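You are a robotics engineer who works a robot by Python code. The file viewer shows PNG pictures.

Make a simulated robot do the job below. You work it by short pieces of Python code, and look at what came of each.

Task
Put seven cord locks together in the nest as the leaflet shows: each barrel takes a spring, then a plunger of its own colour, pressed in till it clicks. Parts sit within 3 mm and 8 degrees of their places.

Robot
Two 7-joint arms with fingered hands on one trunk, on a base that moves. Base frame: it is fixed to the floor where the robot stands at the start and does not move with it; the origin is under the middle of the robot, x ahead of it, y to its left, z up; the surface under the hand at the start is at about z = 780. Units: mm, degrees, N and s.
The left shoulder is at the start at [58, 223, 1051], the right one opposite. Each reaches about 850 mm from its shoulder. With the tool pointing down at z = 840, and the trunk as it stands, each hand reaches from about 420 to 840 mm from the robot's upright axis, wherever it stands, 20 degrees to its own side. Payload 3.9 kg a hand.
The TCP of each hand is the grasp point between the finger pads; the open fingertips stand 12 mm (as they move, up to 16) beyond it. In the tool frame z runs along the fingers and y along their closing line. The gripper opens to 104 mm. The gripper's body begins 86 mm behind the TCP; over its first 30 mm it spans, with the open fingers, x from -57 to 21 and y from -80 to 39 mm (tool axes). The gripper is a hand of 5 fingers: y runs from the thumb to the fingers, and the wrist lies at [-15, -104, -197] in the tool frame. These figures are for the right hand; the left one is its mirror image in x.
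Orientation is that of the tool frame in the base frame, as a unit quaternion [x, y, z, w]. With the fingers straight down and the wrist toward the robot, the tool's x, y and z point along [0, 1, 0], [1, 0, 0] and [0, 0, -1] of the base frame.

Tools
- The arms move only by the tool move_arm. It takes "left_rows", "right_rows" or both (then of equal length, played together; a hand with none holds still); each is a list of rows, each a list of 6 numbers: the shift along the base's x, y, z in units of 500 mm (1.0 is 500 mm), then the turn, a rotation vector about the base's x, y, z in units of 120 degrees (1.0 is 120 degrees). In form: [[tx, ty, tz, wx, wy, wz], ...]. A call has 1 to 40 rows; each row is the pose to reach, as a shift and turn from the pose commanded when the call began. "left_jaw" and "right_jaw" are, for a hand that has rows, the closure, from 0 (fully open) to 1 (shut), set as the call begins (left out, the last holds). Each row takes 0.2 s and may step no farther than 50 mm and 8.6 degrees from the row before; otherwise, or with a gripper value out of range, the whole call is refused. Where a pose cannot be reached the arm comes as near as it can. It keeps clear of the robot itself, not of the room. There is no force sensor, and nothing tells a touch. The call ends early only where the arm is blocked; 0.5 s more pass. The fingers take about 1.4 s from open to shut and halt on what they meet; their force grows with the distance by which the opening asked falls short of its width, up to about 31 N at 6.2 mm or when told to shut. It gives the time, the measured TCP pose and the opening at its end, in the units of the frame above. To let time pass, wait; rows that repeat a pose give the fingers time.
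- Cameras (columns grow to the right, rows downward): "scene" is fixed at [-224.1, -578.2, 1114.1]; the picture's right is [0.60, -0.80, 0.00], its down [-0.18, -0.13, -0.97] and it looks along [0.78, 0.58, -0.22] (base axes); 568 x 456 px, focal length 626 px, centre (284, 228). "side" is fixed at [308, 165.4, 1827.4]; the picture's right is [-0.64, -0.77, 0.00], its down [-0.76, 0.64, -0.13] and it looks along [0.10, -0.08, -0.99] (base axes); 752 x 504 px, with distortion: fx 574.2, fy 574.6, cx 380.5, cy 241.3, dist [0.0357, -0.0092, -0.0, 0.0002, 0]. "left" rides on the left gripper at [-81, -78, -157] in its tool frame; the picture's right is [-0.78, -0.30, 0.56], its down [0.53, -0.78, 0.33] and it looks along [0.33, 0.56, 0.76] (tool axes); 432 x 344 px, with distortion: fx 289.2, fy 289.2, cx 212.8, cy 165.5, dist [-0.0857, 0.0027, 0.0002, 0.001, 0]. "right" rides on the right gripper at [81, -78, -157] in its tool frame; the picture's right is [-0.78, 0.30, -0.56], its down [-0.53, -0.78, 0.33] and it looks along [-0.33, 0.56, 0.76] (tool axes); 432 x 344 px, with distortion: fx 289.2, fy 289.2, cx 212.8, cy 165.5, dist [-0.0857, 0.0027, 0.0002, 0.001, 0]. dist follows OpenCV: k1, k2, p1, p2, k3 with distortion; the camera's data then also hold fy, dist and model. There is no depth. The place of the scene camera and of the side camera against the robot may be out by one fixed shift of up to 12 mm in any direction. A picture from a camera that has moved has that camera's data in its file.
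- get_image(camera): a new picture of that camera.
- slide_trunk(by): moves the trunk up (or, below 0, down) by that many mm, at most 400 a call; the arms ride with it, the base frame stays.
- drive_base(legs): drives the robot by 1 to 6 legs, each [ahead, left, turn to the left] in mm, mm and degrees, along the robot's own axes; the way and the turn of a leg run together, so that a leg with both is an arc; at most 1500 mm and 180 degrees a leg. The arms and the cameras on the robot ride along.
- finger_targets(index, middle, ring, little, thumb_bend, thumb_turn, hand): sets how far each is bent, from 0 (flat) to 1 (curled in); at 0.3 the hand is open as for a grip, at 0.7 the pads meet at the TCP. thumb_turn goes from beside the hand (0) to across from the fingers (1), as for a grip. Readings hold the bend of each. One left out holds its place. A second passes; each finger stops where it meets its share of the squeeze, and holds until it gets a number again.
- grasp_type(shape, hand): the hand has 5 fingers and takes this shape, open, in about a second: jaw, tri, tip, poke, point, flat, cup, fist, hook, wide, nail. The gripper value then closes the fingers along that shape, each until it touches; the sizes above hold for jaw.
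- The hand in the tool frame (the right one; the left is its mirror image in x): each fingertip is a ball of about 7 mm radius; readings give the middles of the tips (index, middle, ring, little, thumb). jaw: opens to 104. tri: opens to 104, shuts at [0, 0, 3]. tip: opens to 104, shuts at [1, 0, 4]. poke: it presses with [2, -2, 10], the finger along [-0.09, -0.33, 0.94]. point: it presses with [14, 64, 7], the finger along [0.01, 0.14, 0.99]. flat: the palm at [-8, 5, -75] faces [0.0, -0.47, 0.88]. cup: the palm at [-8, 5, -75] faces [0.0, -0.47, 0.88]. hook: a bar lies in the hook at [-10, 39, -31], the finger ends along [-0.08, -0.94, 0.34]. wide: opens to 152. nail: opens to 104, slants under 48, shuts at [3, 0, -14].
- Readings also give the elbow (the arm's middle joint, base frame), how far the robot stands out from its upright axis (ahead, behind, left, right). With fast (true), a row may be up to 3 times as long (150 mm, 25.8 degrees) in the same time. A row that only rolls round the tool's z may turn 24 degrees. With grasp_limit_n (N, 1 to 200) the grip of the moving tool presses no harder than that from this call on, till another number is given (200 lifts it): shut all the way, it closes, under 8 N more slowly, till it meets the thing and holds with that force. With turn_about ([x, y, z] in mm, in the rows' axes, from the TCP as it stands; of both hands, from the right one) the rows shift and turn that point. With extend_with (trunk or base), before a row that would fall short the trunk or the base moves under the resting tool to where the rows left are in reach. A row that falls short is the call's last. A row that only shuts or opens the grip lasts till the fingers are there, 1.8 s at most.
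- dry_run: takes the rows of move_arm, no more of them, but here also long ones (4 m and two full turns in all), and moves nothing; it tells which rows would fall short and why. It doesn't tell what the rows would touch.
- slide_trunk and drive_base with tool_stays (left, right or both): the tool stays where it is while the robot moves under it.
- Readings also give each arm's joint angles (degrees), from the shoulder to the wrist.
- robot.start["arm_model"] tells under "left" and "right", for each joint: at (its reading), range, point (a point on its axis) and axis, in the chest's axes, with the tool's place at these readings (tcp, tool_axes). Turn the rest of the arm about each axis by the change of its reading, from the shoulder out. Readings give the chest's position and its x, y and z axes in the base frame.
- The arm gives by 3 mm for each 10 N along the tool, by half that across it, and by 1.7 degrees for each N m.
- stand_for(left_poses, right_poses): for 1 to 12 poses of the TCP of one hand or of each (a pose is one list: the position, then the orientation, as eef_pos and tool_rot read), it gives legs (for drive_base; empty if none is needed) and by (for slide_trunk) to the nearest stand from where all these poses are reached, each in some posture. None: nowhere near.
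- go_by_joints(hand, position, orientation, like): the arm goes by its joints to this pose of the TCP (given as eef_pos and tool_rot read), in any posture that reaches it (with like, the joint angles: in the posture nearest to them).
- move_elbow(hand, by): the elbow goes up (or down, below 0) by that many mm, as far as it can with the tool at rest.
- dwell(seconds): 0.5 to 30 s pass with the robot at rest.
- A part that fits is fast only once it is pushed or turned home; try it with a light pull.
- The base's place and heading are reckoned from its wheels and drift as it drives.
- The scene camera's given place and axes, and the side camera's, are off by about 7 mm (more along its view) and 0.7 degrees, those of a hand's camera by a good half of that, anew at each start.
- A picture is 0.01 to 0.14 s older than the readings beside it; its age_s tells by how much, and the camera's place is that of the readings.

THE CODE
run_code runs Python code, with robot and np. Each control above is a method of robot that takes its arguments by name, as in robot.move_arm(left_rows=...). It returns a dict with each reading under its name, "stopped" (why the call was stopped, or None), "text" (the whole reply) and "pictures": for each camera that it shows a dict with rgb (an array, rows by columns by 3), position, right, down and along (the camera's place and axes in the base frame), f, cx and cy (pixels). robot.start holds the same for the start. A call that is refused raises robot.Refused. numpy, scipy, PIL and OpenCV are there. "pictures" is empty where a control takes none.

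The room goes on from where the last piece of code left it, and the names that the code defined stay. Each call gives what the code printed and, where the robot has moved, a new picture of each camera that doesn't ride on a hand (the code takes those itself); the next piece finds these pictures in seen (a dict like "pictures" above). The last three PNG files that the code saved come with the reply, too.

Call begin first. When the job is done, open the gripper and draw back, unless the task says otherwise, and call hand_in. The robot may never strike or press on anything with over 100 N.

Request:
begin()

```text
The code runs in /workdir/runs/start0.
clock: 0.0
left_eef_pos: [411.7, 408.6, 1034.4]
left_tool_rot: [0.707, 0.707, -0.001, 0.0]
left_width: 103.5
left_shape: jaw
left_bend: [0.3, 0.3, 0.3, 0.3, 0.3, 0.97]
left_fingertips: [[-6.2, 58.5, 2.3], [10.8, 59.1, 4.1], [27.2, 60.8, -0.4], [42.6, 56.5, -18.9], [1.0, -59.5, 1.5]]
left_joint angles: [59.8, 72.0, -1.6, 116.1, 79.0, -108.2, 26.7]
left_elbow: [148.9, 532.5, 1003.5]
right_eef_pos: [433.7, -47.1, 1067.2]
right_tool_rot: [0.708, 0.707, -0.001, -0.001]
right_width: 103.6
right_shape: jaw
right_bend: [0.3, 0.3, 0.3, 0.3, 0.3, 0.97]
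right_fingertips: [[5.7, 57.6, 3.8], [-11.8, 59.3, 4.4], [-27.8, 58.2, -0.5], [-43.4, 57.3, -19.6], [-0.1, -59.3, 1.9]]
right_joint angles: [113.7, 23.2, -62.2, 113.3, -103.4, 114.3, -98.1]
right_elbow: [354.8, -337.6, 1135.5]
trunk travel left (down, up): [-175.0, 216.0]
robot x, y, heading: [-4.4, -2.0, 0.0]
stands out: [510.0, 424.0, 611.0, 405.0]
chest position: [18.3, 2.0, 1055.9]
chest axes: [[0.9858, -0.0003, -0.1679], [0.0, 1.0, -0.0016], [0.1679, 0.0016, 0.9858]]
at 0 s; pictures: scene, side
```

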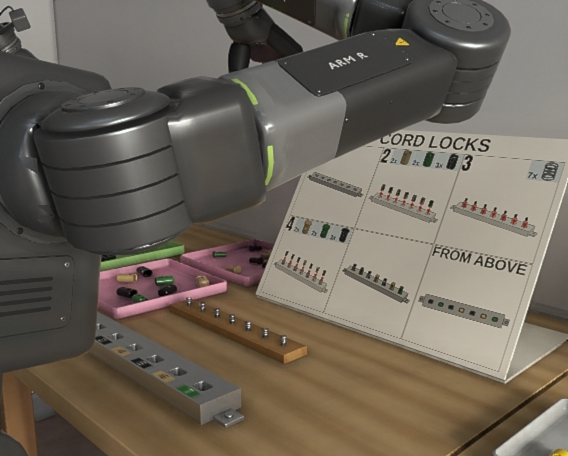

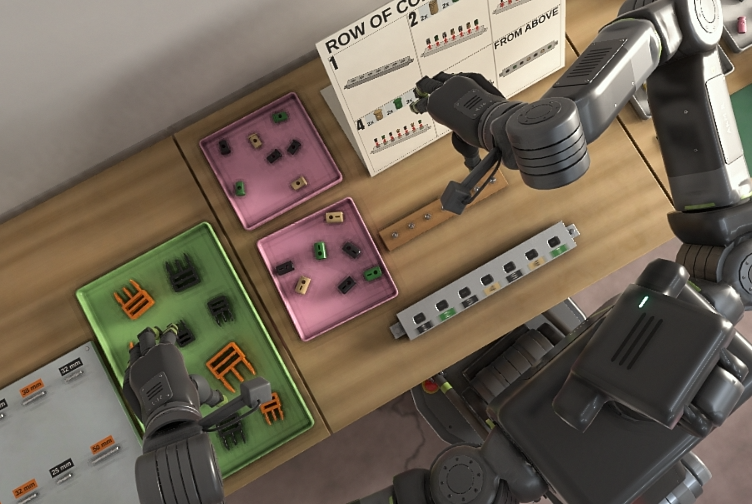

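```python
import numpy as np, cv2, json
from PIL import Image
print(robot.start.keys())
print({k:(v if k!='rgb' else v.shape) for k,v in robot.start['pictures']['side'].items()})
print({k:(v if k!='rgb' else v.shape) for k,v in robot.start['pictures']['scene'].items()})
print(robot.start['arm_model'])
def up(rgb,name,s=2,box=None):
    if box is not None:
        rgb=rgb[box[1]:box[3],box[0]:box[2]]
    Image.fromarray(cv2.resize(rgb,None,fx=s,fy=s,interpolation=cv2.INTER_CUBIC)).save(name)
r=robot.get_image(camera='right'); print(r.keys()); print(r['text'])
l=robot.get_image(camera='left')
up(r['pictures']['right']['rgb'],'r.png')
up(l['pictures']['left']['rgb'],'l.png')
up(robot.start['pictures']['scene']['rgb'],'s.png',4,(250,120,568,390))
```

```text
dict_keys(['stopped', 'text', 'clock', 'left_eef_pos', 'left_tool_rot', 'left_width', 'left_shape', 'left_bend', 'left_fingertips', 'left_joint angles', 'left_elbow', 'right_eef_pos', 'right_tool_rot', 'right_width', 'right_shape', 'right_bend', 'right_fingertips', 'right_joint angles', 'right_elbow', 'trunk travel left (down, up)', 'robot x, y, heading', 'stands out', 'chest position', 'chest axes', 'pictures', 'arm_model'])
{'position': array([ 308. ,  165.4, 1827.4]), 'right': array([-0.6413, -0.7673,  0.    ]), 'down': array([-0.7608,  0.6359, -0.1294]), 'along': array([ 0.0993, -0.083 , -0.9916]), 'f': 574.2, 'cx': 380.5, 'cy': 241.3, 'fy': 574.6, 'dist': array([ 0.0357, -0.0092, -0.    ,  0.0002,  0.    ]), 'model': 'radial', 'age_s': 0.04, 'rgb': (504, 752, 3)}
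{'position': array([-224.1, -578.2, 1114.1]), 'right': array([ 0.5962, -0.8028,  0.    ]), 'down': array([-0.1801, -0.1337, -0.9745]), 'along': array([ 0.7824,  0.581 , -0.2243]), 'f': 626.4, 'cx': 284.0, 'cy': 228.0, 'age_s': 0.042, 'rgb': (456, 568, 3)}
{'left': {'at': [59.77, 72.01, -1.65, 116.14, 78.95, -108.25, 26.69], 'range': [[-66.0, 170.0], [-23.0, 147.0], [-147.0, 147.0], [2.0, 144.0], [-164.0, 164.0], [-115.0, 115.0], [-172.0, 172.0]], 'point': [[38.4, 151.9, 0.7], [38.4, 221.4, 0.8], [64.6, 314.9, -14.3], [136.4, 532.9, -32.6], [180.1, 508.4, 52.6], [253.0, 420.4, 223.6], [293.0, 420.5, 185.8]], 'axis': [[0.0003, -1.0, -0.0016], [0.5023, -0.0012, 0.8647], [-0.2669, -0.9514, 0.1537], [0.8077, -0.3078, -0.5029], [-0.3545, 0.4281, -0.8313], [-0.3077, -0.8929, -0.3287], [-0.7276, -0.0018, 0.686]], 'slides': [False, False, False, False, False, False, False], 'tcp': [389.1, 405.8, 46.7], 'tool_axes': [[-0.0004, 1.0, 0.0021], [0.9857, 0.0001, 0.1682], [0.1682, 0.0022, -0.9857]]}, 'right': {'at': [113.7, 23.22, -62.17, 113.25, -103.45, 114.29, -98.05], 'range': [[-66.0, 170.0], [-23.0, 147.0], [-147.0, 147.0], [2.0, 144.0], [-164.0, 164.0], [-115.0, 115.0], [-172.0, 172.0]], 'point': [[38.5, -155.2, 0.2], [38.5, -224.7, 0.1], [121.2, -263.5, 36.4], [316.7, -337.8, 132.7], [312.7, -251.3, 180.4], [269.1, -65.9, 257.9], [309.1, -65.8, 220.1]], 'axis': [[0.0003, -1.0, -0.0016], [0.4032, 0.0015, -0.9151], [0.8411, -0.3947, 0.3699], [-0.5249, -0.4303, 0.7344], [-0.212, 0.9017, 0.3768], [-0.6797, 0.141, -0.7198], [0.7273, 0.0016, -0.6864]], 'slides': [False, False, False, False, False, False, False], 'tcp': [405.1, -50.5, 81.0], 'tool_axes': [[-0.0005, 1.0, 0.0018], [0.9858, 0.0002, 0.1677], [0.1677, 0.0019, -0.9858]]}}
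dict_keys(['stopped', 'text', 'taken', 'pictures'])
taken
at 0 s; pictures: r.png, l.png, s.png
```

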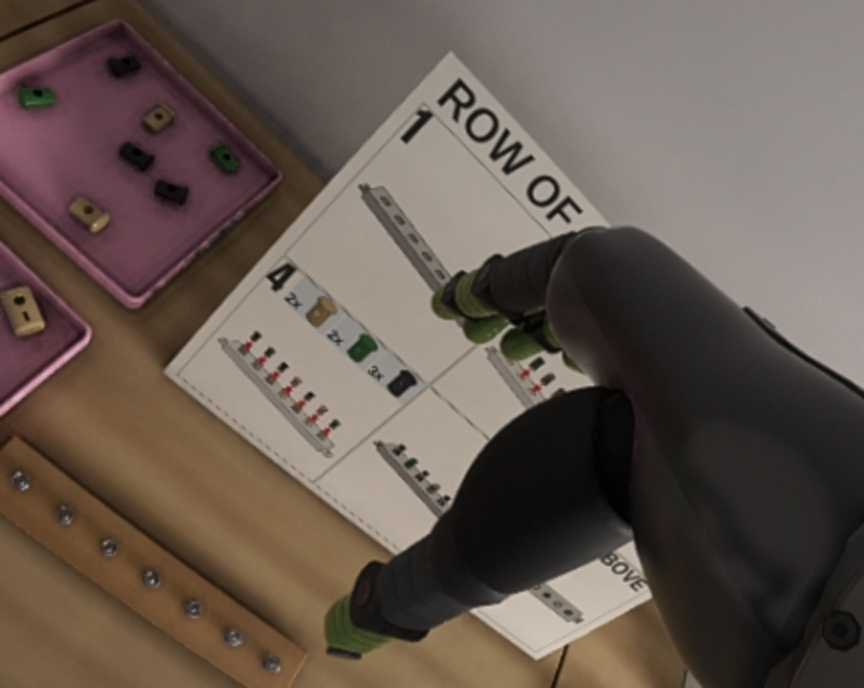

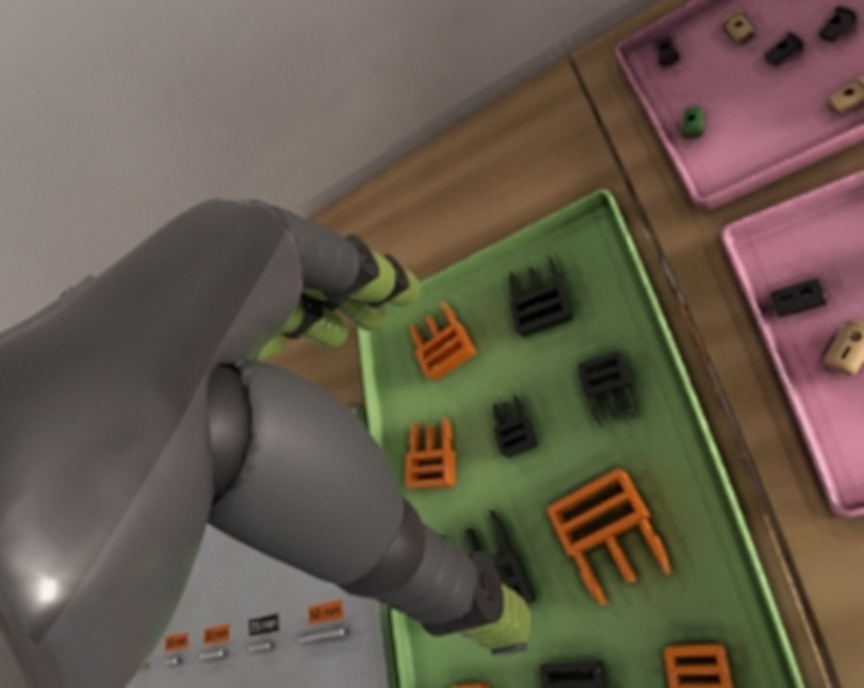

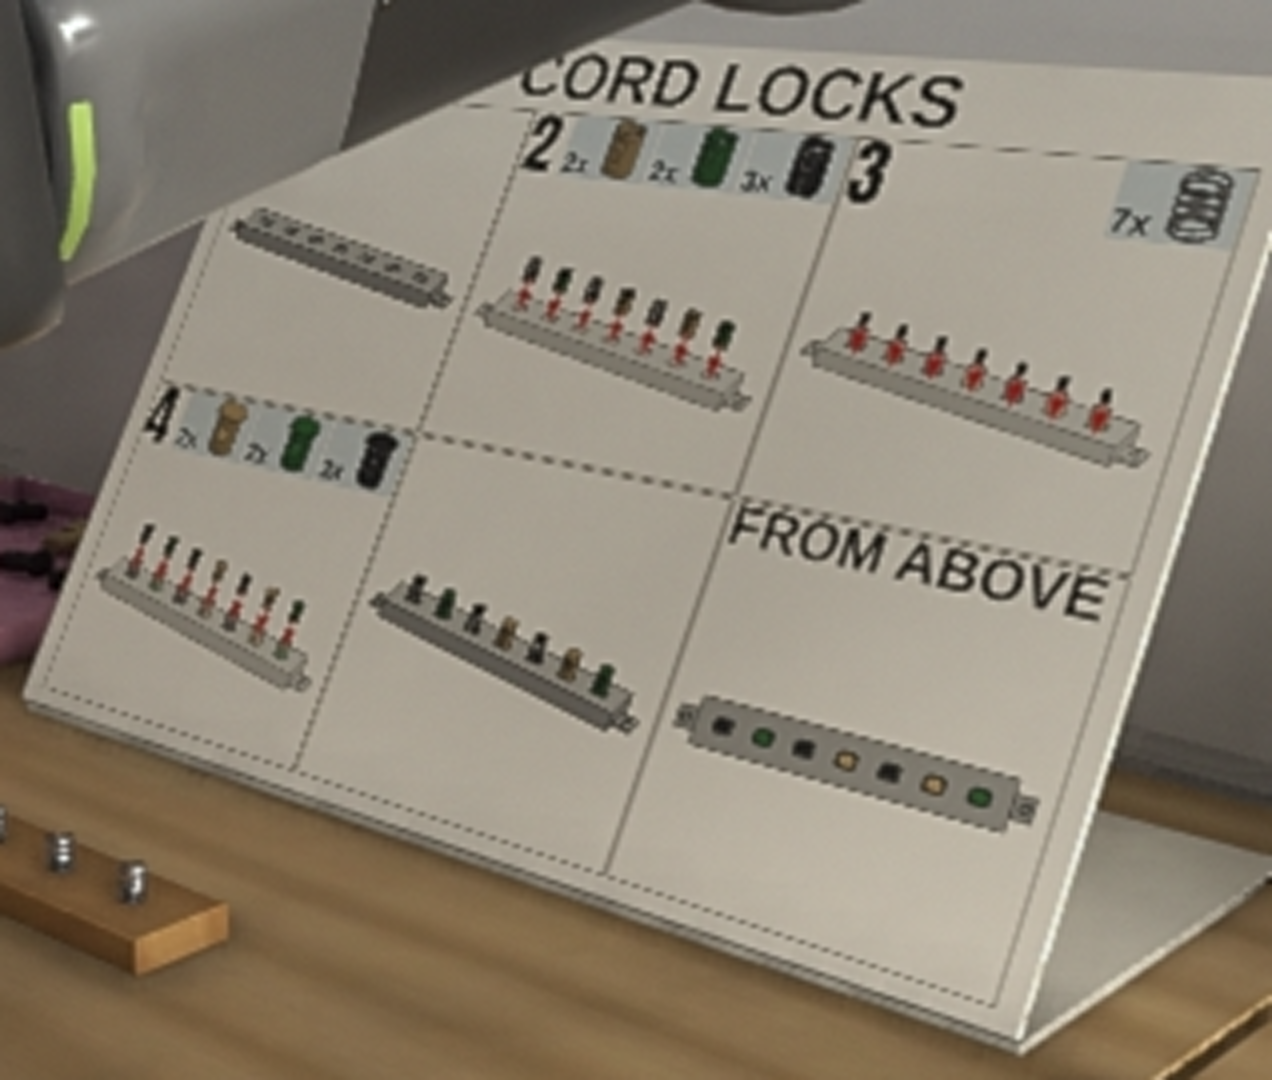

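```python
import time
from scipy.spatial.transform import Rotation as Rot
def ray(p,u,v):
    K=np.array([[p['f'],0,p['cx']],[0,p.get('fy',p['f']),p['cy']],[0,0,1]])
    d=np.array(p.get('dist',np.zeros(5)),float)
    xy=cv2.undistortPoints(np.array([[[u,v]]],float),K,d)[0,0]
    w=xy[0]*p['right']+xy[1]*p['down']+p['along']
    return w/np.linalg.norm(w)
def onz(p,u,v,z):
    w=ray(p,u,v); return p['position']+w*(z-p['position'][2])/w[2]
def proj(p,X):
    X=np.atleast_2d(np.array(X,float))-p['position']
    c=np.stack([X@p['right'],X@p['down'],X@p['along']],1)
    K=np.array([[p['f'],0,p['cx']],[0,p.get('fy',p['f']),p['cy']],[0,0,1]])
    d=np.array(p.get('dist',np.zeros(5)),float)
    return cv2.projectPoints(c,np.zeros(3),np.zeros(3),K,d)[0][:,0]
def tri(obs):
    A=np.zeros((3,3));b=np.zeros(3)
    for p,u,v in obs:
        w=ray(p,u,v);M=np.eye(3)-np.outer(w,w);A+=M;b+=M@p['position']
    X=np.linalg.solve(A,b)
    return X,[np.round(proj(p,X)[0]-[u,v],1) for p,u,v in obs]
S0=robot.start['pictures']['side'];C0=robot.start['pictures']['scene']
np.set_printoptions(precision=2,suppress=True,linewidth=150)
up(S0['rgb'],'a.png',5,(190,80,410,350))
up(S0['rgb'],'b.png',5,(370,160,600,350))
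up(C0['rgb'],'c.png',5,(80,230,330,440))
for n,(u,v,z) in dict(n1=(419,319,805),n7=(555,241,805),sp1=(395,236,800),trayB=(326,268,785),trayP=(270,160,785),leafL=(371,176,780),leafTL=(317,43,980),leafR=(565,68,780),edge=(330,432,780),edge2=(670,240,780)).items():
    print(n,onz(S0,u,v,z))
print(tri([(S0,555,241),(C0,202,385)]))
print(tri([(S0,371,176),(C0,257,296)]))
print(tri([(S0,565,68),(C0,505,381)]))
print(tri([(S0,395,236),(C0,189,302)]))
```

```text
n1 [260.93 116.28 805.  ]
n7 [ 210.52 -160.16  805.  ]
sp1 [401.49  53.12 800.  ]
trayB [438.41 185.61 785.  ]
trayP [661.34 138.18 785.  ]
leafL [518.5   12.57 780.  ]
leafTL [693.9  -28.73 980.  ]
leafR [ 442.73 -404.47  780.  ]
edge [210.79 362.28 780.  ]
edge2 [  76.02 -329.05  780.  ]
(array([ 208.05, -155.93,  809.59]), [array([-0.1,  2.2]), array([ 3.8, -0.9])])
(array([513.61,  17.15, 786.44]), [array([-0.3,  2.7]), array([ 3. , -0.8])])
(array([ 439.81, -395.03,  792.4 ]), [array([-0.6,  1.4]), array([ 2.2, -0.9])])
(array([398.98,  55.36, 800.46]), [array([-0. ,  1.8]), array([ 2.2, -0.5])])
at 0 s; pictures: a.png, b.png, c.png
```

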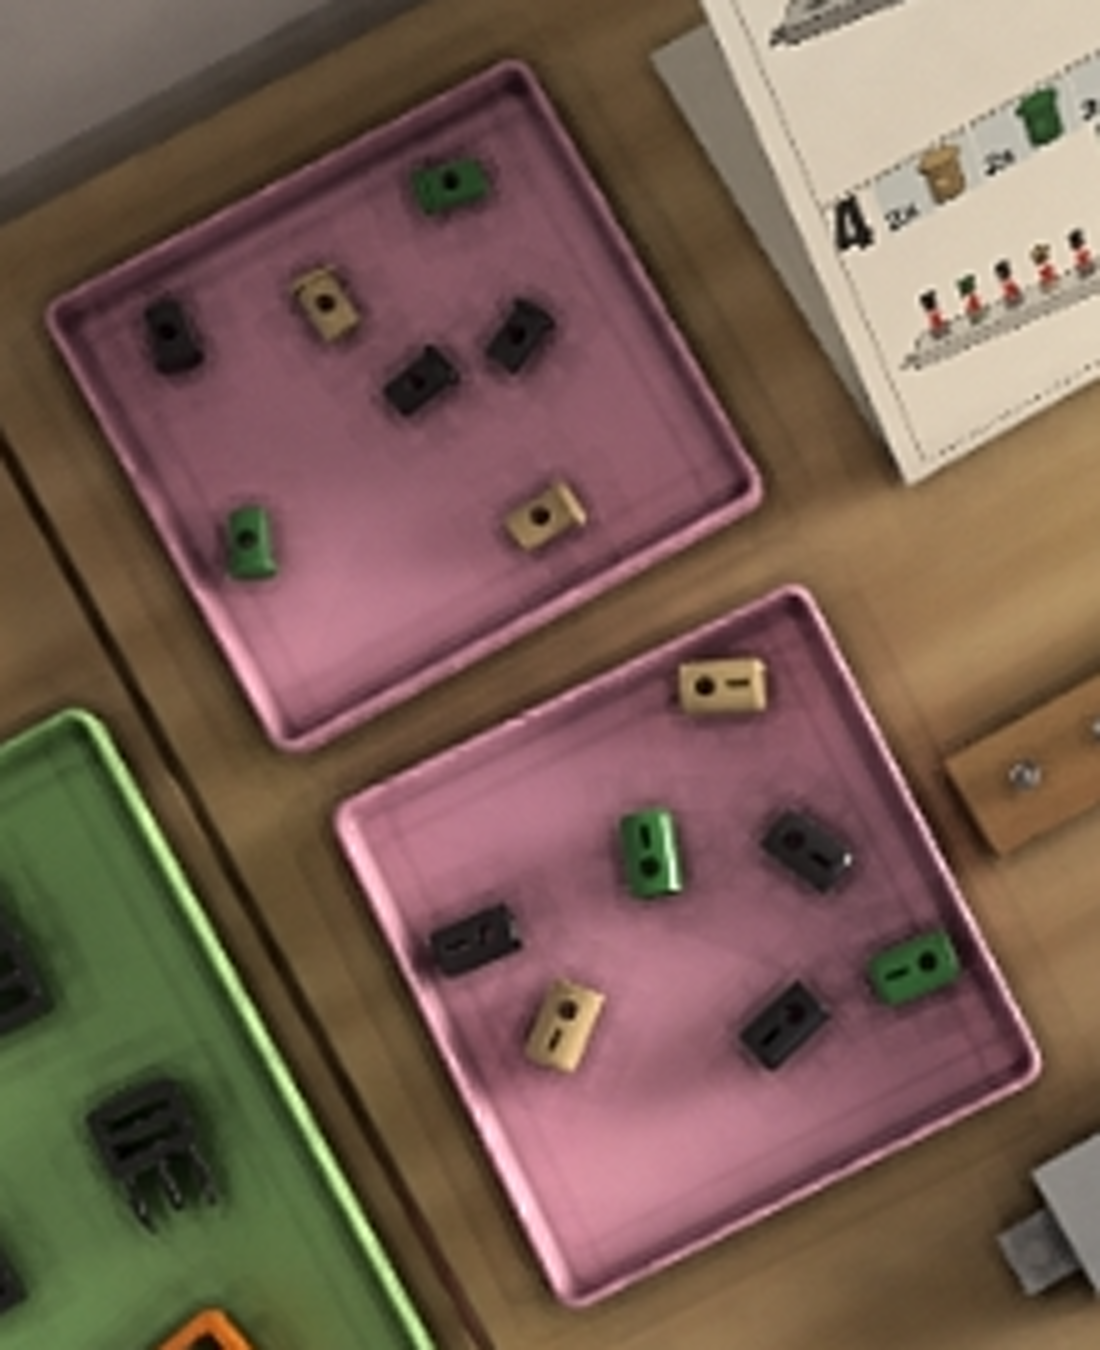

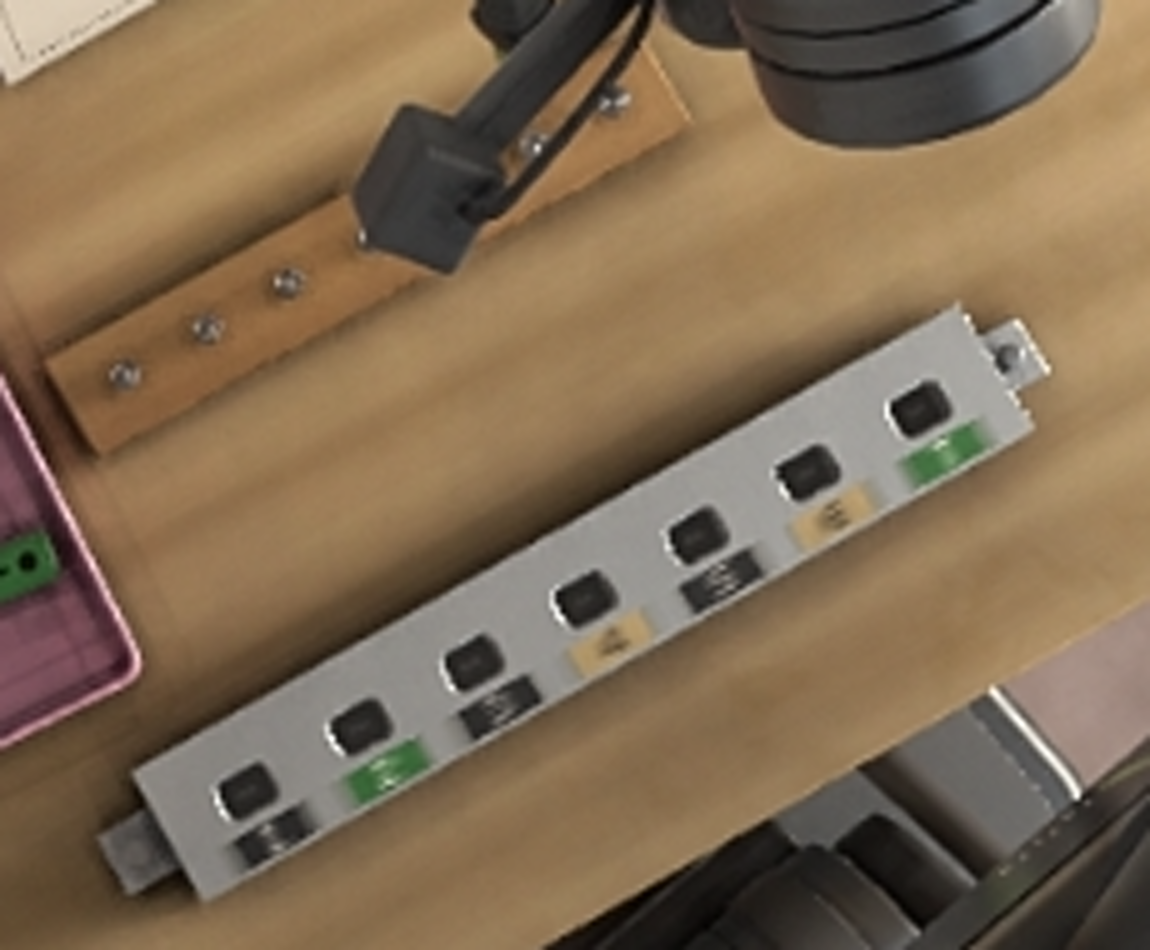

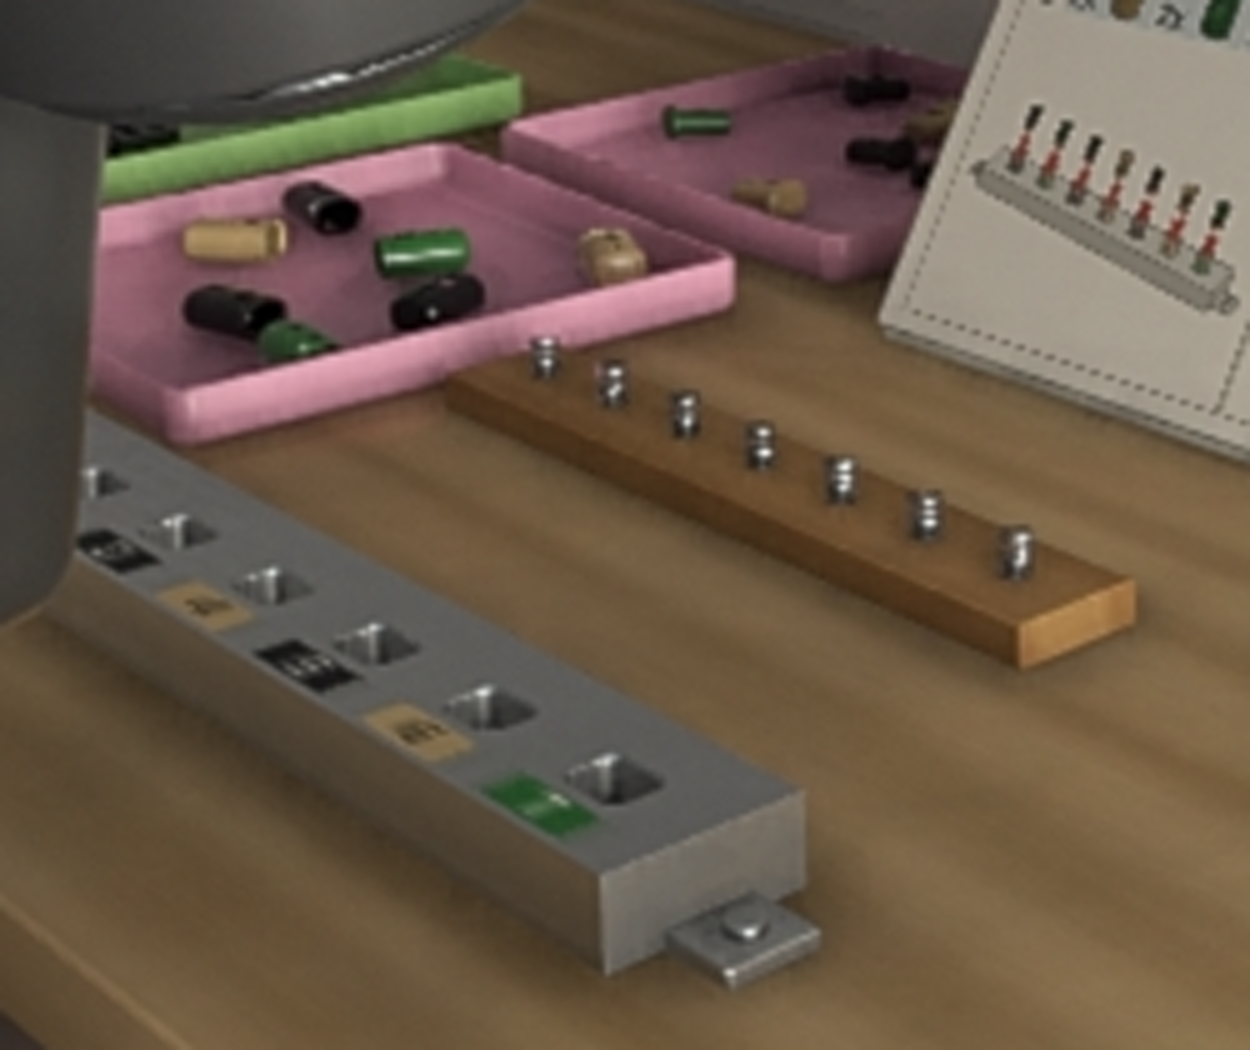

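```python
from scipy.optimize import least_squares
AM=robot.start['arm_model']
ST=dict(robot.start)
def upd(r):
    for k,v in r.items():
        if k not in('pictures','text'): ST[k]=v
    if r.get('stopped'): print('STOPPED:',r['stopped'])
    return r
def pose(h): return np.array(ST[h+'_eef_pos'],float),Rot.from_quat(ST[h+'_tool_rot']).as_matrix()
def chest(): return np.array(ST['chest position'],float),np.array(ST['chest axes'],float).T
def rotm(a,t):
    a=np.asarray(a,float);a=a/np.linalg.norm(a);K=np.array([[0,-a[2],a[1]],[a[2],0,-a[0]],[-a[1],a[0],0]]);t=np.radians(t)
    return np.eye(3)+np.sin(t)*K+(1-np.cos(t))*K@K
def fk(h,q,ch=None,full=False):
    m=AM[h]; R=np.eye(3);t=np.zeros(3);pts=[];axs=[]
    for i in range(7):
        p=np.array(m['point'][i]);a=np.array(m['axis'][i])
        pts.append(R@p+t);axs.append(R@a)
        Ri=rotm(a,q[i]-m['at'][i]); t=R@(p-Ri@p)+t; R=R@Ri
    P=R@np.array(m['tcp'])+t; T=R@np.array(m['tool_axes']).T
    cp,cR=ch if ch is not None else chest()
    if full: return cR@P+cp,cR@T,np.array(pts)@cR.T+cp,np.array(axs)@cR.T
    return cR@P+cp,cR@T
def ik(h,P,T,q0,ch=None,it=60):
    lo,hi=np.array(AM[h]['range']).T; q=np.clip(np.array(q0,float),lo+1,hi-1); mid=(lo+hi)/2; hr=(hi-lo)/2
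    for k in range(it):
        p,R,pts,axs=fk(h,q,ch,True)
        e=np.r_[(P-p)/300,Rot.from_matrix(T@R.T).as_rotvec()]
        J=np.vstack([np.cross(axs,p-pts).T/300,axs.T])
        Ji=J.T@np.linalg.inv(J@J.T+1e-3*np.eye(6))
        u=(q-mid)/hr
        g=-0.15*u**7 if k<it-8 else 0*u
        dq=Ji@e+(np.eye(7)-Ji@J)@g
        n=np.abs(dq).max()
        if n>0.4:dq*=0.4/n
        q=np.clip(q+np.degrees(dq),lo,hi)
    p,R,pts,axs=fk(h,q,ch,True)
    err=np.linalg.norm(P-p)+300*np.linalg.norm(Rot.from_matrix(T@R.T).as_rotvec())
    return q,err,np.min(np.minimum(q-lo,hi-q)),pts
for h in('left','right'):
    print(fk(h,ST[h+'_joint angles'],full=True),pose(h))
print(r['pictures']['right']['position'],r['pictures']['right']['right'],ST['right_eef_pos'],ST['right_tool_rot'])
print({k:v for k,v in r['pictures']['right'].items() if k!='rgb'})
a=upd(robot.grasp_type(shape='tip',hand='right')); print(a['text'])
a=upd(robot.grasp_type(shape='nail',hand='left')); print(a['text'])
r=robot.get_image(camera='right');l=robot.get_image(camera='left')
up(r['pictures']['right']['rgb'],'r.png')
up(l['pictures']['left']['rgb'],'l.png')
```

```text
(array([ 409.86,  407.65, 1036.44]), array([[ 0.,  1.,  0.],
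       [ 1., -0., -0.],
       [-0.,  0., -1.]]), array([[  56.27,  153.89, 1049.9 ],
       [  56.29,  223.39, 1049.89],
       [  79.6 ,  316.85, 1030.45],
       [ 147.35,  534.79, 1000.03],
       [ 204.65,  510.51, 1076.81],
       [ 305.09,  422.94, 1233.47],
       [ 338.25,  422.88, 1189.54]]), array([[ 0.  , -1.  , -0.  ],
       [ 0.64,  0.  ,  0.77],
       [-0.24, -0.95,  0.2 ],
       [ 0.71, -0.31, -0.63],
       [-0.49,  0.43, -0.76],
       [-0.36, -0.89, -0.27],
       [-0.6 ,  0.  ,  0.8 ]])) (array([ 411.7,  408.6, 1034.4]), array([[-0.,  1., -0.],
       [ 1., -0., -0.],
       [-0., -0., -1.]]))
(array([ 430.86,  -48.42, 1067.47]), array([[-0.,  1., -0.],
       [ 1.,  0., -0.],
       [-0., -0., -1.]]), array([[  56.29, -153.21, 1049.88],
       [  56.27, -222.71, 1049.89],
       [ 143.9 , -261.45, 1071.86],
       [ 352.83, -335.57, 1134.08],
       [ 356.8 , -248.95, 1181.56],
       [ 326.65,  -63.36, 1264.81],
       [ 359.7 ,  -63.35, 1220.81]]), array([[ 0.  , -1.  , -0.  ],
       [ 0.24, -0.  , -0.97],
       [ 0.89, -0.39,  0.22],
       [-0.39, -0.43,  0.81],
       [-0.15,  0.9 ,  0.4 ],
       [-0.79,  0.14, -0.6 ],
       [ 0.6 ,  0.  , -0.8 ]])) (array([ 433.7,  -47.1, 1067.2]), array([[ 0.,  1., -0.],
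       [ 1., -0.,  0.],
       [-0., -0., -1.]]))
[ 355.8   33.9 1224.4] [ 0.3  -0.78  0.56] [433.7, -47.1, 1067.2] [0.708, 0.707, -0.001, -0.001]
{'position': array([ 355.8,   33.9, 1224.4]), 'right': array([ 0.3 , -0.78,  0.56]), 'down': array([-0.78, -0.54, -0.33]), 'along': array([ 0.55, -0.34, -0.76]), 'f': 289.2, 'cx': 212.8, 'cy': 165.5, 'fy': 289.2, 'dist': array([-0.09,  0.  ,  0.  ,  0.  ,  0.  ]), 'model': 'radial', 'age_s': 0.025}
clock: 0.9
left_eef_pos: [411.9, 408.3, 1034.5]
left_tool_rot: [0.707, 0.707, -0.001, 0.0]
left_width: 103.5
left_shape: jaw
left_bend: [0.3, 0.3, 0.3, 0.3, 0.3, 0.97]
left_fingertips: [[-6.2, 58.5, 2.3], [10.8, 59.1, 4.1], [27.2, 60.8, -0.4], [42.6, 56.5, -18.9], [1.0, -59.5, 1.5]]
left_joint angles: [60.0, 71.9, -1.8, 116.1, 79.0, -108.3, 26.7]
left_elbow: [148.9, 532.5, 1003.5]
right_eef_pos: [433.5, -46.8, 1067.2]
right_tool_rot: [0.708, 0.707, -0.001, -0.001]
right_width: 103.4
right_shape: tip
right_bend: [0.31, 0.9, 0.92, 0.92, 0.3, 0.97]
right_fingertips: [[0.0, 57.8, 2.7], [-9.2, -1.5, -43.2], [-24.6, -7.3, -50.2], [-35.6, -9.2, -56.7], [-0.1, -59.3, 1.9]]
right_joint angles: [113.7, 23.1, -62.2, 113.2, -103.4, 114.3, -98.0]
right_elbow: [354.8, -337.6, 1135.5]
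trunk travel left (down, up): [-175.0, 216.0]
robot x, y, heading: [-4.4, -2.0, 0.0]
stands out: [501.0, 424.0, 611.0, 405.0]
chest position: [18.3, 2.0, 1056.0]
chest axes: [[0.9858, -0.0003, -0.1679], [0.0, 1.0, -0.0016], [0.1679, 0.0016, 0.9858]]
clock: 1.8
left_eef_pos: [411.8, 408.3, 1034.3]
left_tool_rot: [0.707, 0.707, -0.001, 0.0]
left_width: 103.2
left_shape: nail
left_bend: [0.31, 0.9, 0.92, 0.92, 0.3, 0.97]
left_fingertips: [[0.4, 58.2, 2.4], [9.2, -2.5, -43.7], [24.9, -6.7, -50.0], [35.5, -9.1, -55.9], [1.0, -59.5, 1.5]]
left_joint angles: [59.9, 71.9, -1.8, 116.1, 78.9, -108.3, 26.8]
left_elbow: [148.9, 532.5, 1003.5]
right_eef_pos: [433.5, -46.8, 1067.2]
right_tool_rot: [0.708, 0.707, -0.001, -0.001]
right_width: 104.0
right_shape: tip
right_bend: [0.3, 0.93, 0.95, 0.96, 0.3, 0.97]
right_fingertips: [[-0.2, 57.9, 2.1], [-8.9, -4.3, -47.2], [-25.3, -6.8, -54.9], [-36.0, -8.4, -61.5], [0.3, -59.7, 2.3]]
right_joint angles: [113.7, 23.1, -62.2, 113.2, -103.4, 114.3, -98.1]
right_elbow: [354.8, -337.6, 1135.5]
trunk travel left (down, up): [-175.0, 216.0]
robot x, y, heading: [-4.4, -2.0, 0.0]
stands out: [502.0, 424.0, 611.0, 405.0]
chest position: [18.3, 2.0, 1056.0]
chest axes: [[0.9858, -0.0003, -0.1678], [0.0, 1.0, -0.0016], [0.1678, 0.0016, 0.9858]]
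at 2 s; pictures: scene, side, r.png, l.png
```

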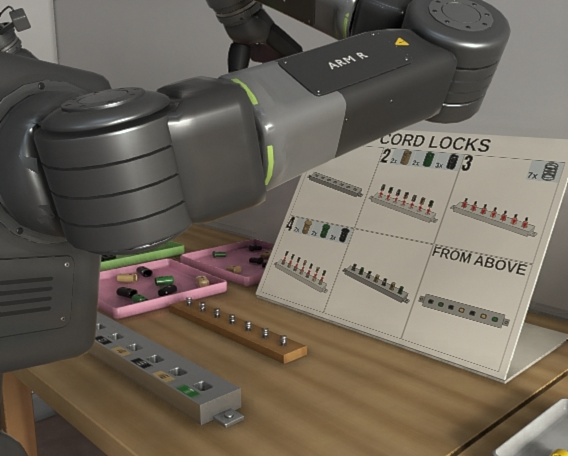

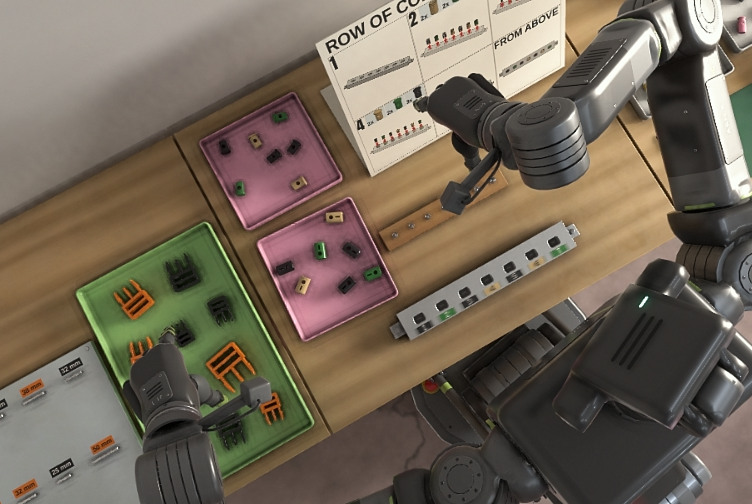

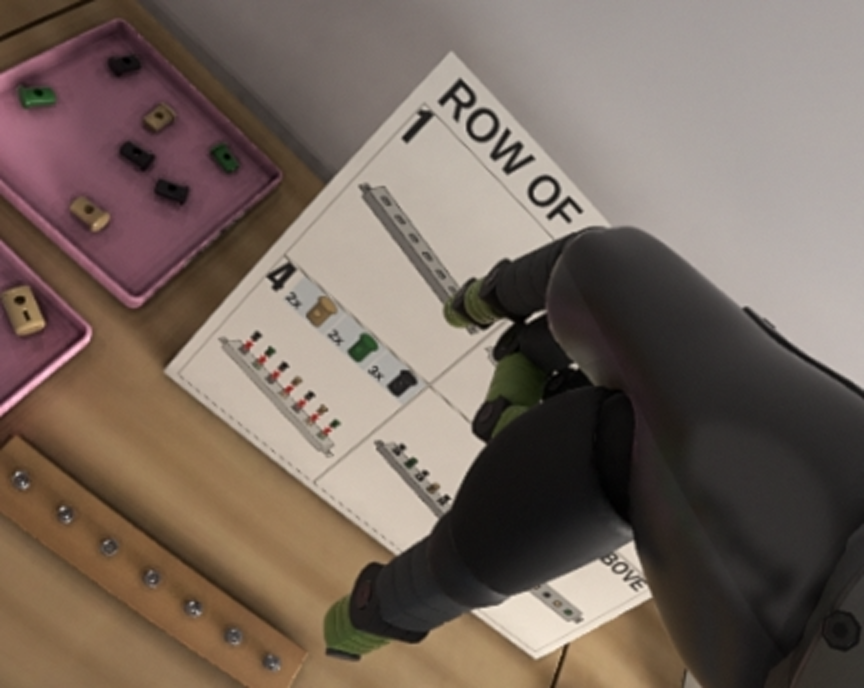

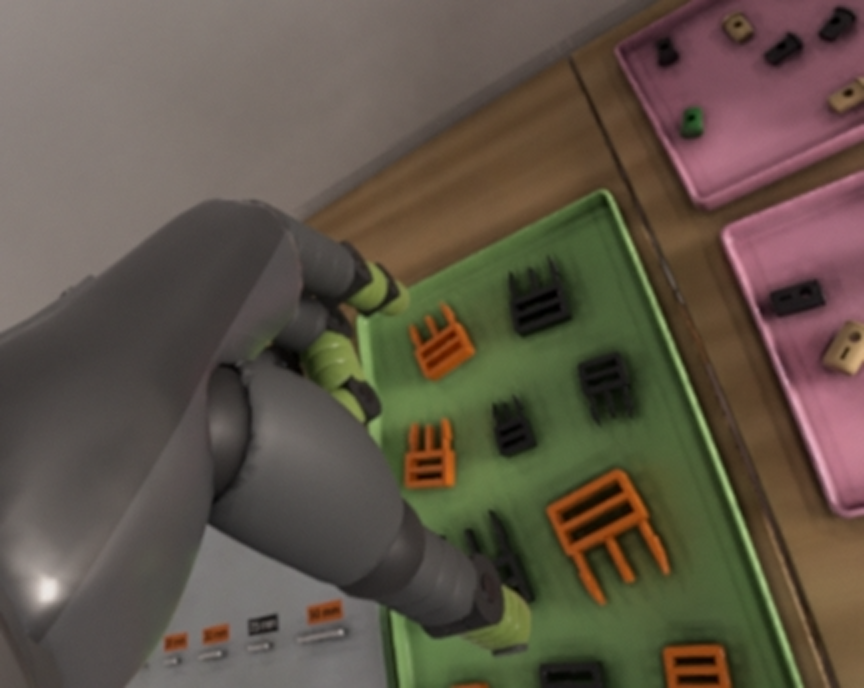

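```python
def Rz(a): return rotm([0,0,1],a)
T0=np.array([[0,1,0],[1,0,0],[0,0,-1.]]).T
def tool(h,yaw,tilt=0):
    # yaw: heading of tool y (thumb->fingers); tilt>0: camera side goes down
    s=1 if h=='right' else -1
    return Rz(yaw)@T0@rotm([0,1,0],-s*tilt)
print(tool('right',90,45)@np.array([81,-78,-157]),tool('left',-90,45)@np.array([-81,-78,-157]))
cp0,cR0=chest()
def chest_at(bx,by,hd,dz=0):
    return np.array([bx,by,0])+Rz(hd)@(cp0-np.array([-4.4,-2,0]))+[0,0,dz],Rz(hd)@cR0
rng=np.random.default_rng(0)
def best_ik(h,P,T,ch=None,n=6,q0=None):
    lo,hi=np.array(AM[h]['range']).T; out=[]
    seeds=[AM[h]['at']]+[rng.uniform(lo,hi)*0.8 for _ in range(n)] if q0 is None else [q0]
    for s in seeds:
        q,e,m,pts=ik(h,np.array(P,float),T,s,ch,40)
        if e<2: out.append((m,q,pts))
    out.sort(key=lambda x:-x[0]); return out
t=time.time()
for bx,by in[(-200,30),(-300,50)]:
  ch=chest_at(bx,by,-10.3)
  print('base',bx,by)
  for h,yaw in(('right',79.7),('left',-100.3)):
    for tilt in(58,-45,0):
      for P in([261,116,825],[210,-160,825]):
        o=best_ik(h,P,tool(h,yaw,tilt),ch,5)
        print(h,tilt,P,(np.round(o[0][0]),np.round(o[0][1]),np.round(o[0][2][3])) if o else None)
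print(time.time()-t)
```

```text
[-168.29  -78.     53.74] [-168.29   78.     53.74]
base -200 30
right 58 [261, 116, 825] (np.float64(13.0), array([ 29., -10., -56., 115.,  -8., -71., -51.]), array([ -53., -149.,  751.]))
right 58 [210, -160, 825] (np.float64(2.0), array([ 13.,  33., -18., 142.,  36., -62., -65.]), array([-175., -373.,  772.]))
right -45 [261, 116, 825] (np.float64(3.0), array([ 106.,  -17., -143.,   40., -161.,  -77.,  -54.]), array([ 144., -146., 1071.]))
right -45 [210, -160, 825] (np.float64(32.0), array([ 103.,   31., -115.,   71.,  -24.,   83.,  129.]), array([  77., -402., 1058.]))
right 0 [261, 116, 825] (np.float64(28.0), array([ 90.,   5., -84.,  87.,  87., -58., -11.]), array([ 137., -267., 1000.]))
right 0 [210, -160, 825] (np.float64(26.0), array([ 59.,  40., -42., 110., -92.,  86., 146.]), array([ -12., -433.,  894.]))
left 58 [261, 116, 825] (np.float64(3.0), array([ 10.,  51., -14., 141.,  45., -48., -60.]), array([-35., 485., 840.]))
left 58 [210, -160, 825] (np.float64(21.0), array([ 59.,  12., -78., 123.,   2., -73., -14.]), array([153., 245., 841.]))
left -45 [261, 116, 825] (np.float64(24.0), array([  96.,   38., -102.,   70.,  -34.,   91.,  131.]), array([ 198.,  376., 1028.]))
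left -45 [210, -160, 825] (np.float64(21.0), array([ 76.,  -2., -61.,  52., 109., -92., -24.]), array([194., 157., 930.]))
left 0 [261, 116, 825] (np.float64(34.0), array([ 80.,  57., -70., 110., 105., -69., -43.]), array([129., 468., 990.]))
left 0 [210, -160, 825] (np.float64(32.0), array([ 74.,   9., -64.,  94.,  74., -76., -15.]), array([200., 221., 917.]))
base -300 50
right 58 [261, 116, 825] (np.float64(30.0), array([ 85.,   7., -94.,  99.,  13., -54.,   6.]), array([  28., -255.,  967.]))
right 58 [210, -160, 825] (np.float64(21.0), array([ 29.,  29., -20., 123.,  44., -60., -72.]), array([-196., -346.,  781.]))
right -45 [261, 116, 825] None
right -45 [210, -160, 825] None
right 0 [261, 116, 825] (np.float64(9.0), array([ 72., -14., -39.,  58.,  56., -86., -41.]), array([  17., -141.,  915.]))
right 0 [210, -160, 825] (np.float64(44.0), array([ 92.,  40., -84.,  84., -68.,  66., 128.]), array([ -57., -417., 1018.]))
left 58 [261, 116, 825] (np.float64(22.0), array([  23.,    4.,    7.,  122.,   45.,  -83., -100.]), array([-100.,  266.,  737.]))
left 58 [210, -160, 825] (np.float64(38.0), array([ 81.,  15., -90., 106.,  13., -54.,   1.]), array([112., 272., 949.]))
left -45 [261, 116, 825] None
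left -45 [210, -160, 825] None
left 0 [261, 116, 825] (np.float64(29.0), array([ 71.,  38., -49.,  83.,  94., -86., -53.]), array([ 73., 403., 935.]))
left 0 [210, -160, 825] (np.float64(25.0), array([ 80.,   2., -61.,  67.,  81., -75., -35.]), array([106., 200., 948.]))
3.9061243534088135
at 2 s; pictures: none, as the robot has not moved
```

```python
a=upd(robot.drive_base(legs=[[-230,30,0],[0,0,-10]])); print(a['text'])
```

```text
clock: 4.4
left_eef_pos: [241.4, 364.2, 1033.3]
left_tool_rot: [0.765, 0.644, -0.003, 0.0]
left_width: 104.0
left_shape: nail
left_bend: [0.3, 0.93, 0.95, 0.96, 0.3, 0.97]
left_fingertips: [[0.6, 57.6, 2.2], [8.5, -3.7, -46.6], [24.8, -8.2, -54.7], [37.5, -7.6, -61.0], [0.1, -59.7, 2.2]]
left_joint angles: [59.8, 72.0, -1.8, 116.0, 79.0, -108.3, 26.7]
left_elbow: [2.3, 529.9, 1000.1]
right_eef_pos: [185.5, -88.3, 1067.3]
right_tool_rot: [0.765, 0.644, -0.002, 0.0]
right_width: 104.0
right_shape: tip
right_bend: [0.3, 0.93, 0.95, 0.96, 0.3, 0.97]
right_fingertips: [[-0.2, 57.9, 2.1], [-8.9, -4.3, -47.2], [-25.3, -6.8, -54.9], [-36.0, -8.4, -61.5], [0.3, -59.7, 2.3]]
right_joint angles: [113.7, 23.1, -62.2, 113.1, -103.4, 114.3, -98.1]
right_elbow: [57.1, -357.9, 1139.6]
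trunk travel left (down, up): [-175.0, 216.0]
robot x, y, heading: [-235.8, 29.1, -9.6]
stands out: [502.0, 424.0, 611.0, 404.0]
chest position: [-215.5, 31.0, 1056.4]
chest axes: [[0.9713, -0.1685, -0.1681], [0.1706, 0.9853, -0.0021], [0.166, -0.0266, 0.9858]]
at 4 s; pictures: scene, side
```

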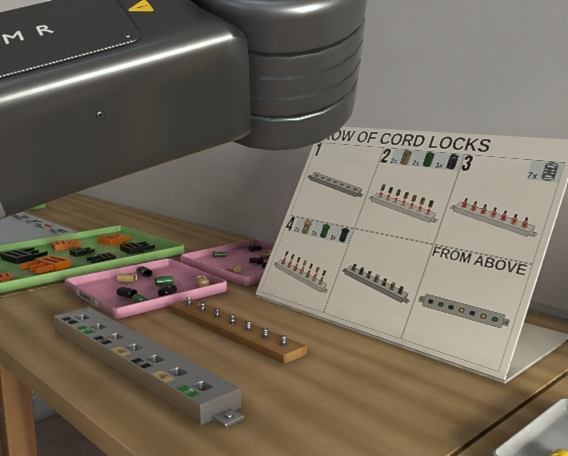

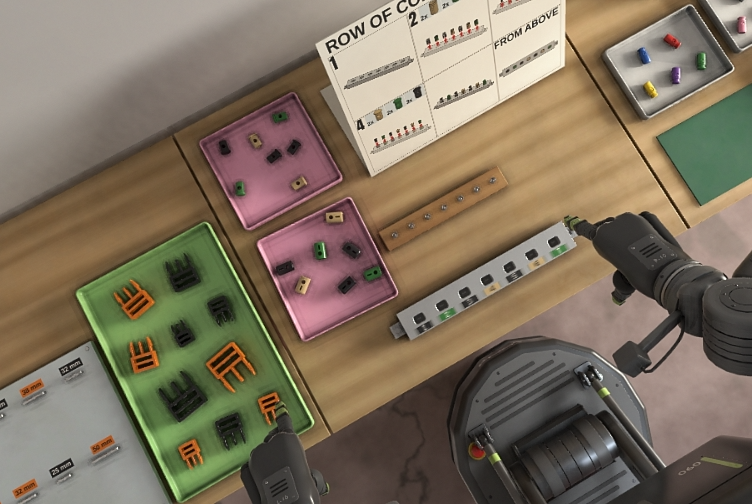

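```python
import pickle
def rows_to(P0,T0_,P1,T1,step=35,astep=7,n=None):
    d=np.array(P1,float)-P0; w=Rot.from_matrix(T1@T0_.T).as_rotvec(degrees=True)
    if n is None: n=int(max(1,np.ceil(np.linalg.norm(d)/step),np.ceil(np.linalg.norm(w)/astep)))
    return [list(np.r_[d/500,w/120]*(i+1)/n) for i in range(n)]
def path_rows(P0,T0_,wps,step=35,astep=7):
    rows=[];Pa,Ta=P0,T0_
    for P1,T1 in wps:
        P1=np.array(P1,float)
        d=P1-Pa; w=Rot.from_matrix(T1@Ta.T).as_rotvec(degrees=True)
        n=int(max(1,np.ceil(np.linalg.norm(d)/step),np.ceil(np.linalg.norm(w)/astep)))
        for i in range(1,n+1):
            T=Rot.from_rotvec(w*i/n,degrees=True).as_matrix()@Ta
            rows.append(list(np.r_[(Pa+d*i/n-P0)/500,Rot.from_matrix(T@T0_.T).as_rotvec(degrees=True)/120]))
        Pa,Ta=P1,T1
    return rows
def mv(h,rows,jaw=None,**kw):
    k={h+'_rows':[[float(x) for x in r] for r in rows]}
    if jaw is not None:k[h+'_jaw']=float(jaw)
    return upd(robot.move_arm(**k,**kw))
def err(h,P,T):
    p,R=pose(h); return np.array(P)-p,Rot.from_matrix(T@R.T).as_rotvec(degrees=True)
def go(h,P,T=None,jaw=None,step=35,astep=7,fix=0,**kw):
    p,R=pose(h)
    if T is None:T=R
    r=mv(h,rows_to(p,R,P,T,step,astep),jaw,**kw)
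    for i in range(fix):
        if r['stopped']:break
        e,w=err(h,P,T)
        if np.linalg.norm(e)<0.35 and np.linalg.norm(w)<0.3:break
        p,R=pose(h); r=mv(h,rows_to(p,R,P,T,step,astep))
    return r
def rel(h,d=(0,0,0),w=(0,0,0),jaw=None,step=35,astep=7,**kw):
    d=np.array(d,float);w=np.array(w,float)
    n=int(max(1,np.ceil(np.linalg.norm(d)/step),np.ceil(np.linalg.norm(w)/astep)))
    return mv(h,[list(np.r_[d/500,w/120]*(i+1)/n) for i in range(n)],jaw,**kw)
def dry(h,P,T):
    p,R=pose(h); return robot.dry_run(**{h+'_rows':[[float(x) for x in r] for r in rows_to(p,R,P,T)]})['text']
LOG=[]
def snap(c):
    p=dict(robot.get_image(camera=c)['pictures'][c]); p['cam']=c; p['st']={k:v for k,v in ST.items() if k not in('arm_model','pictures')}
    p['id']=len(LOG); LOG.append(p); return p
def info(h):
    print(h,'pos',ST[h+'_eef_pos'],'q',ST[h+'_joint angles'],'w',ST[h+'_width'],'tips',ST[h+'_fingertips'][0],ST[h+'_fingertips'][4],'elbow',ST[h+'_elbow'])
Z=[0,0,0,0,0,0]
for j in (0.5,0.6,0.7,0.8,0.9,1.0):
    upd(robot.move_arm(left_rows=[Z],right_rows=[Z],left_jaw=j,right_jaw=j,grasp_limit_n=10))
    print(j)
    for h in('right','left'): print('  ',h,ST[h+'_width'],ST[h+'_fingertips'][0],ST[h+'_fingertips'][4],ST[h+'_bend'])
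    if j==0.8: a=snap('right');b=snap('left')
c=snap('right');d=snap('left')
up(np.hstack([a['rgb'],c['rgb']]),'r.png');up(np.hstack([b['rgb'],d['rgb']]),'l.png')
```

```text
0.5
   right 52.0 [-0.4, 33.6, 3.9] [-0.3, -34.4, 2.7] [0.5, 0.93, 0.95, 0.96, 0.5, 1.0]
   left 52.6 [-0.7, 33.3, -9.9] [-0.1, -34.4, -11.7] [0.56, 0.93, 0.95, 0.96, 0.38, 1.0]
0.6
   right 42.3 [-0.1, 27.7, 3.3] [0.5, -28.0, 3.1] [0.54, 0.93, 0.95, 0.96, 0.54, 1.0]
   left 42.6 [-0.6, 27.7, -13.9] [-0.9, -29.2, -15.3] [0.63, 0.93, 0.95, 0.96, 0.41, 1.0]
0.7
   right 31.8 [0.6, 23.0, 4.8] [0.7, -23.0, 2.9] [0.58, 0.93, 0.95, 0.96, 0.58, 1.0]
   left 29.6 [-2.1, 20.3, -15.2] [-2.1, -22.3, -15.7] [0.71, 0.94, 0.96, 0.97, 0.5, 1.0]
0.8
   right 19.7 [0.1, 16.6, 4.3] [-0.2, -17.0, 3.0] [0.62, 0.93, 0.95, 0.96, 0.63, 1.0]
   left 20.1 [-3.2, 17.8, -13.2] [-2.3, -18.1, -15.8] [0.72, 0.93, 0.95, 0.96, 0.5, 1.0]
0.9
   right 8.6 [1.2, 12.3, 3.9] [-0.2, -13.2, 2.7] [0.65, 0.93, 0.95, 0.96, 0.66, 1.0]
   left 11.0 [-4.4, 12.0, -14.8] [-1.8, -12.1, -15.6] [0.74, 0.93, 0.95, 0.96, 0.5, 1.0]
1.0
   right 0.0 [2.5, 3.6, 4.2] [-3.6, -4.8, 3.3] [0.7, 0.99, 1.0, 1.0, 0.7, 1.0]
   left 0.2 [-3.6, 2.4, -13.8] [-2.0, -6.7, -15.2] [0.77, 1.0, 1.0, 1.0, 0.5, 1.0]
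at 18 s; pictures: scene, side, r.png, l.png
```

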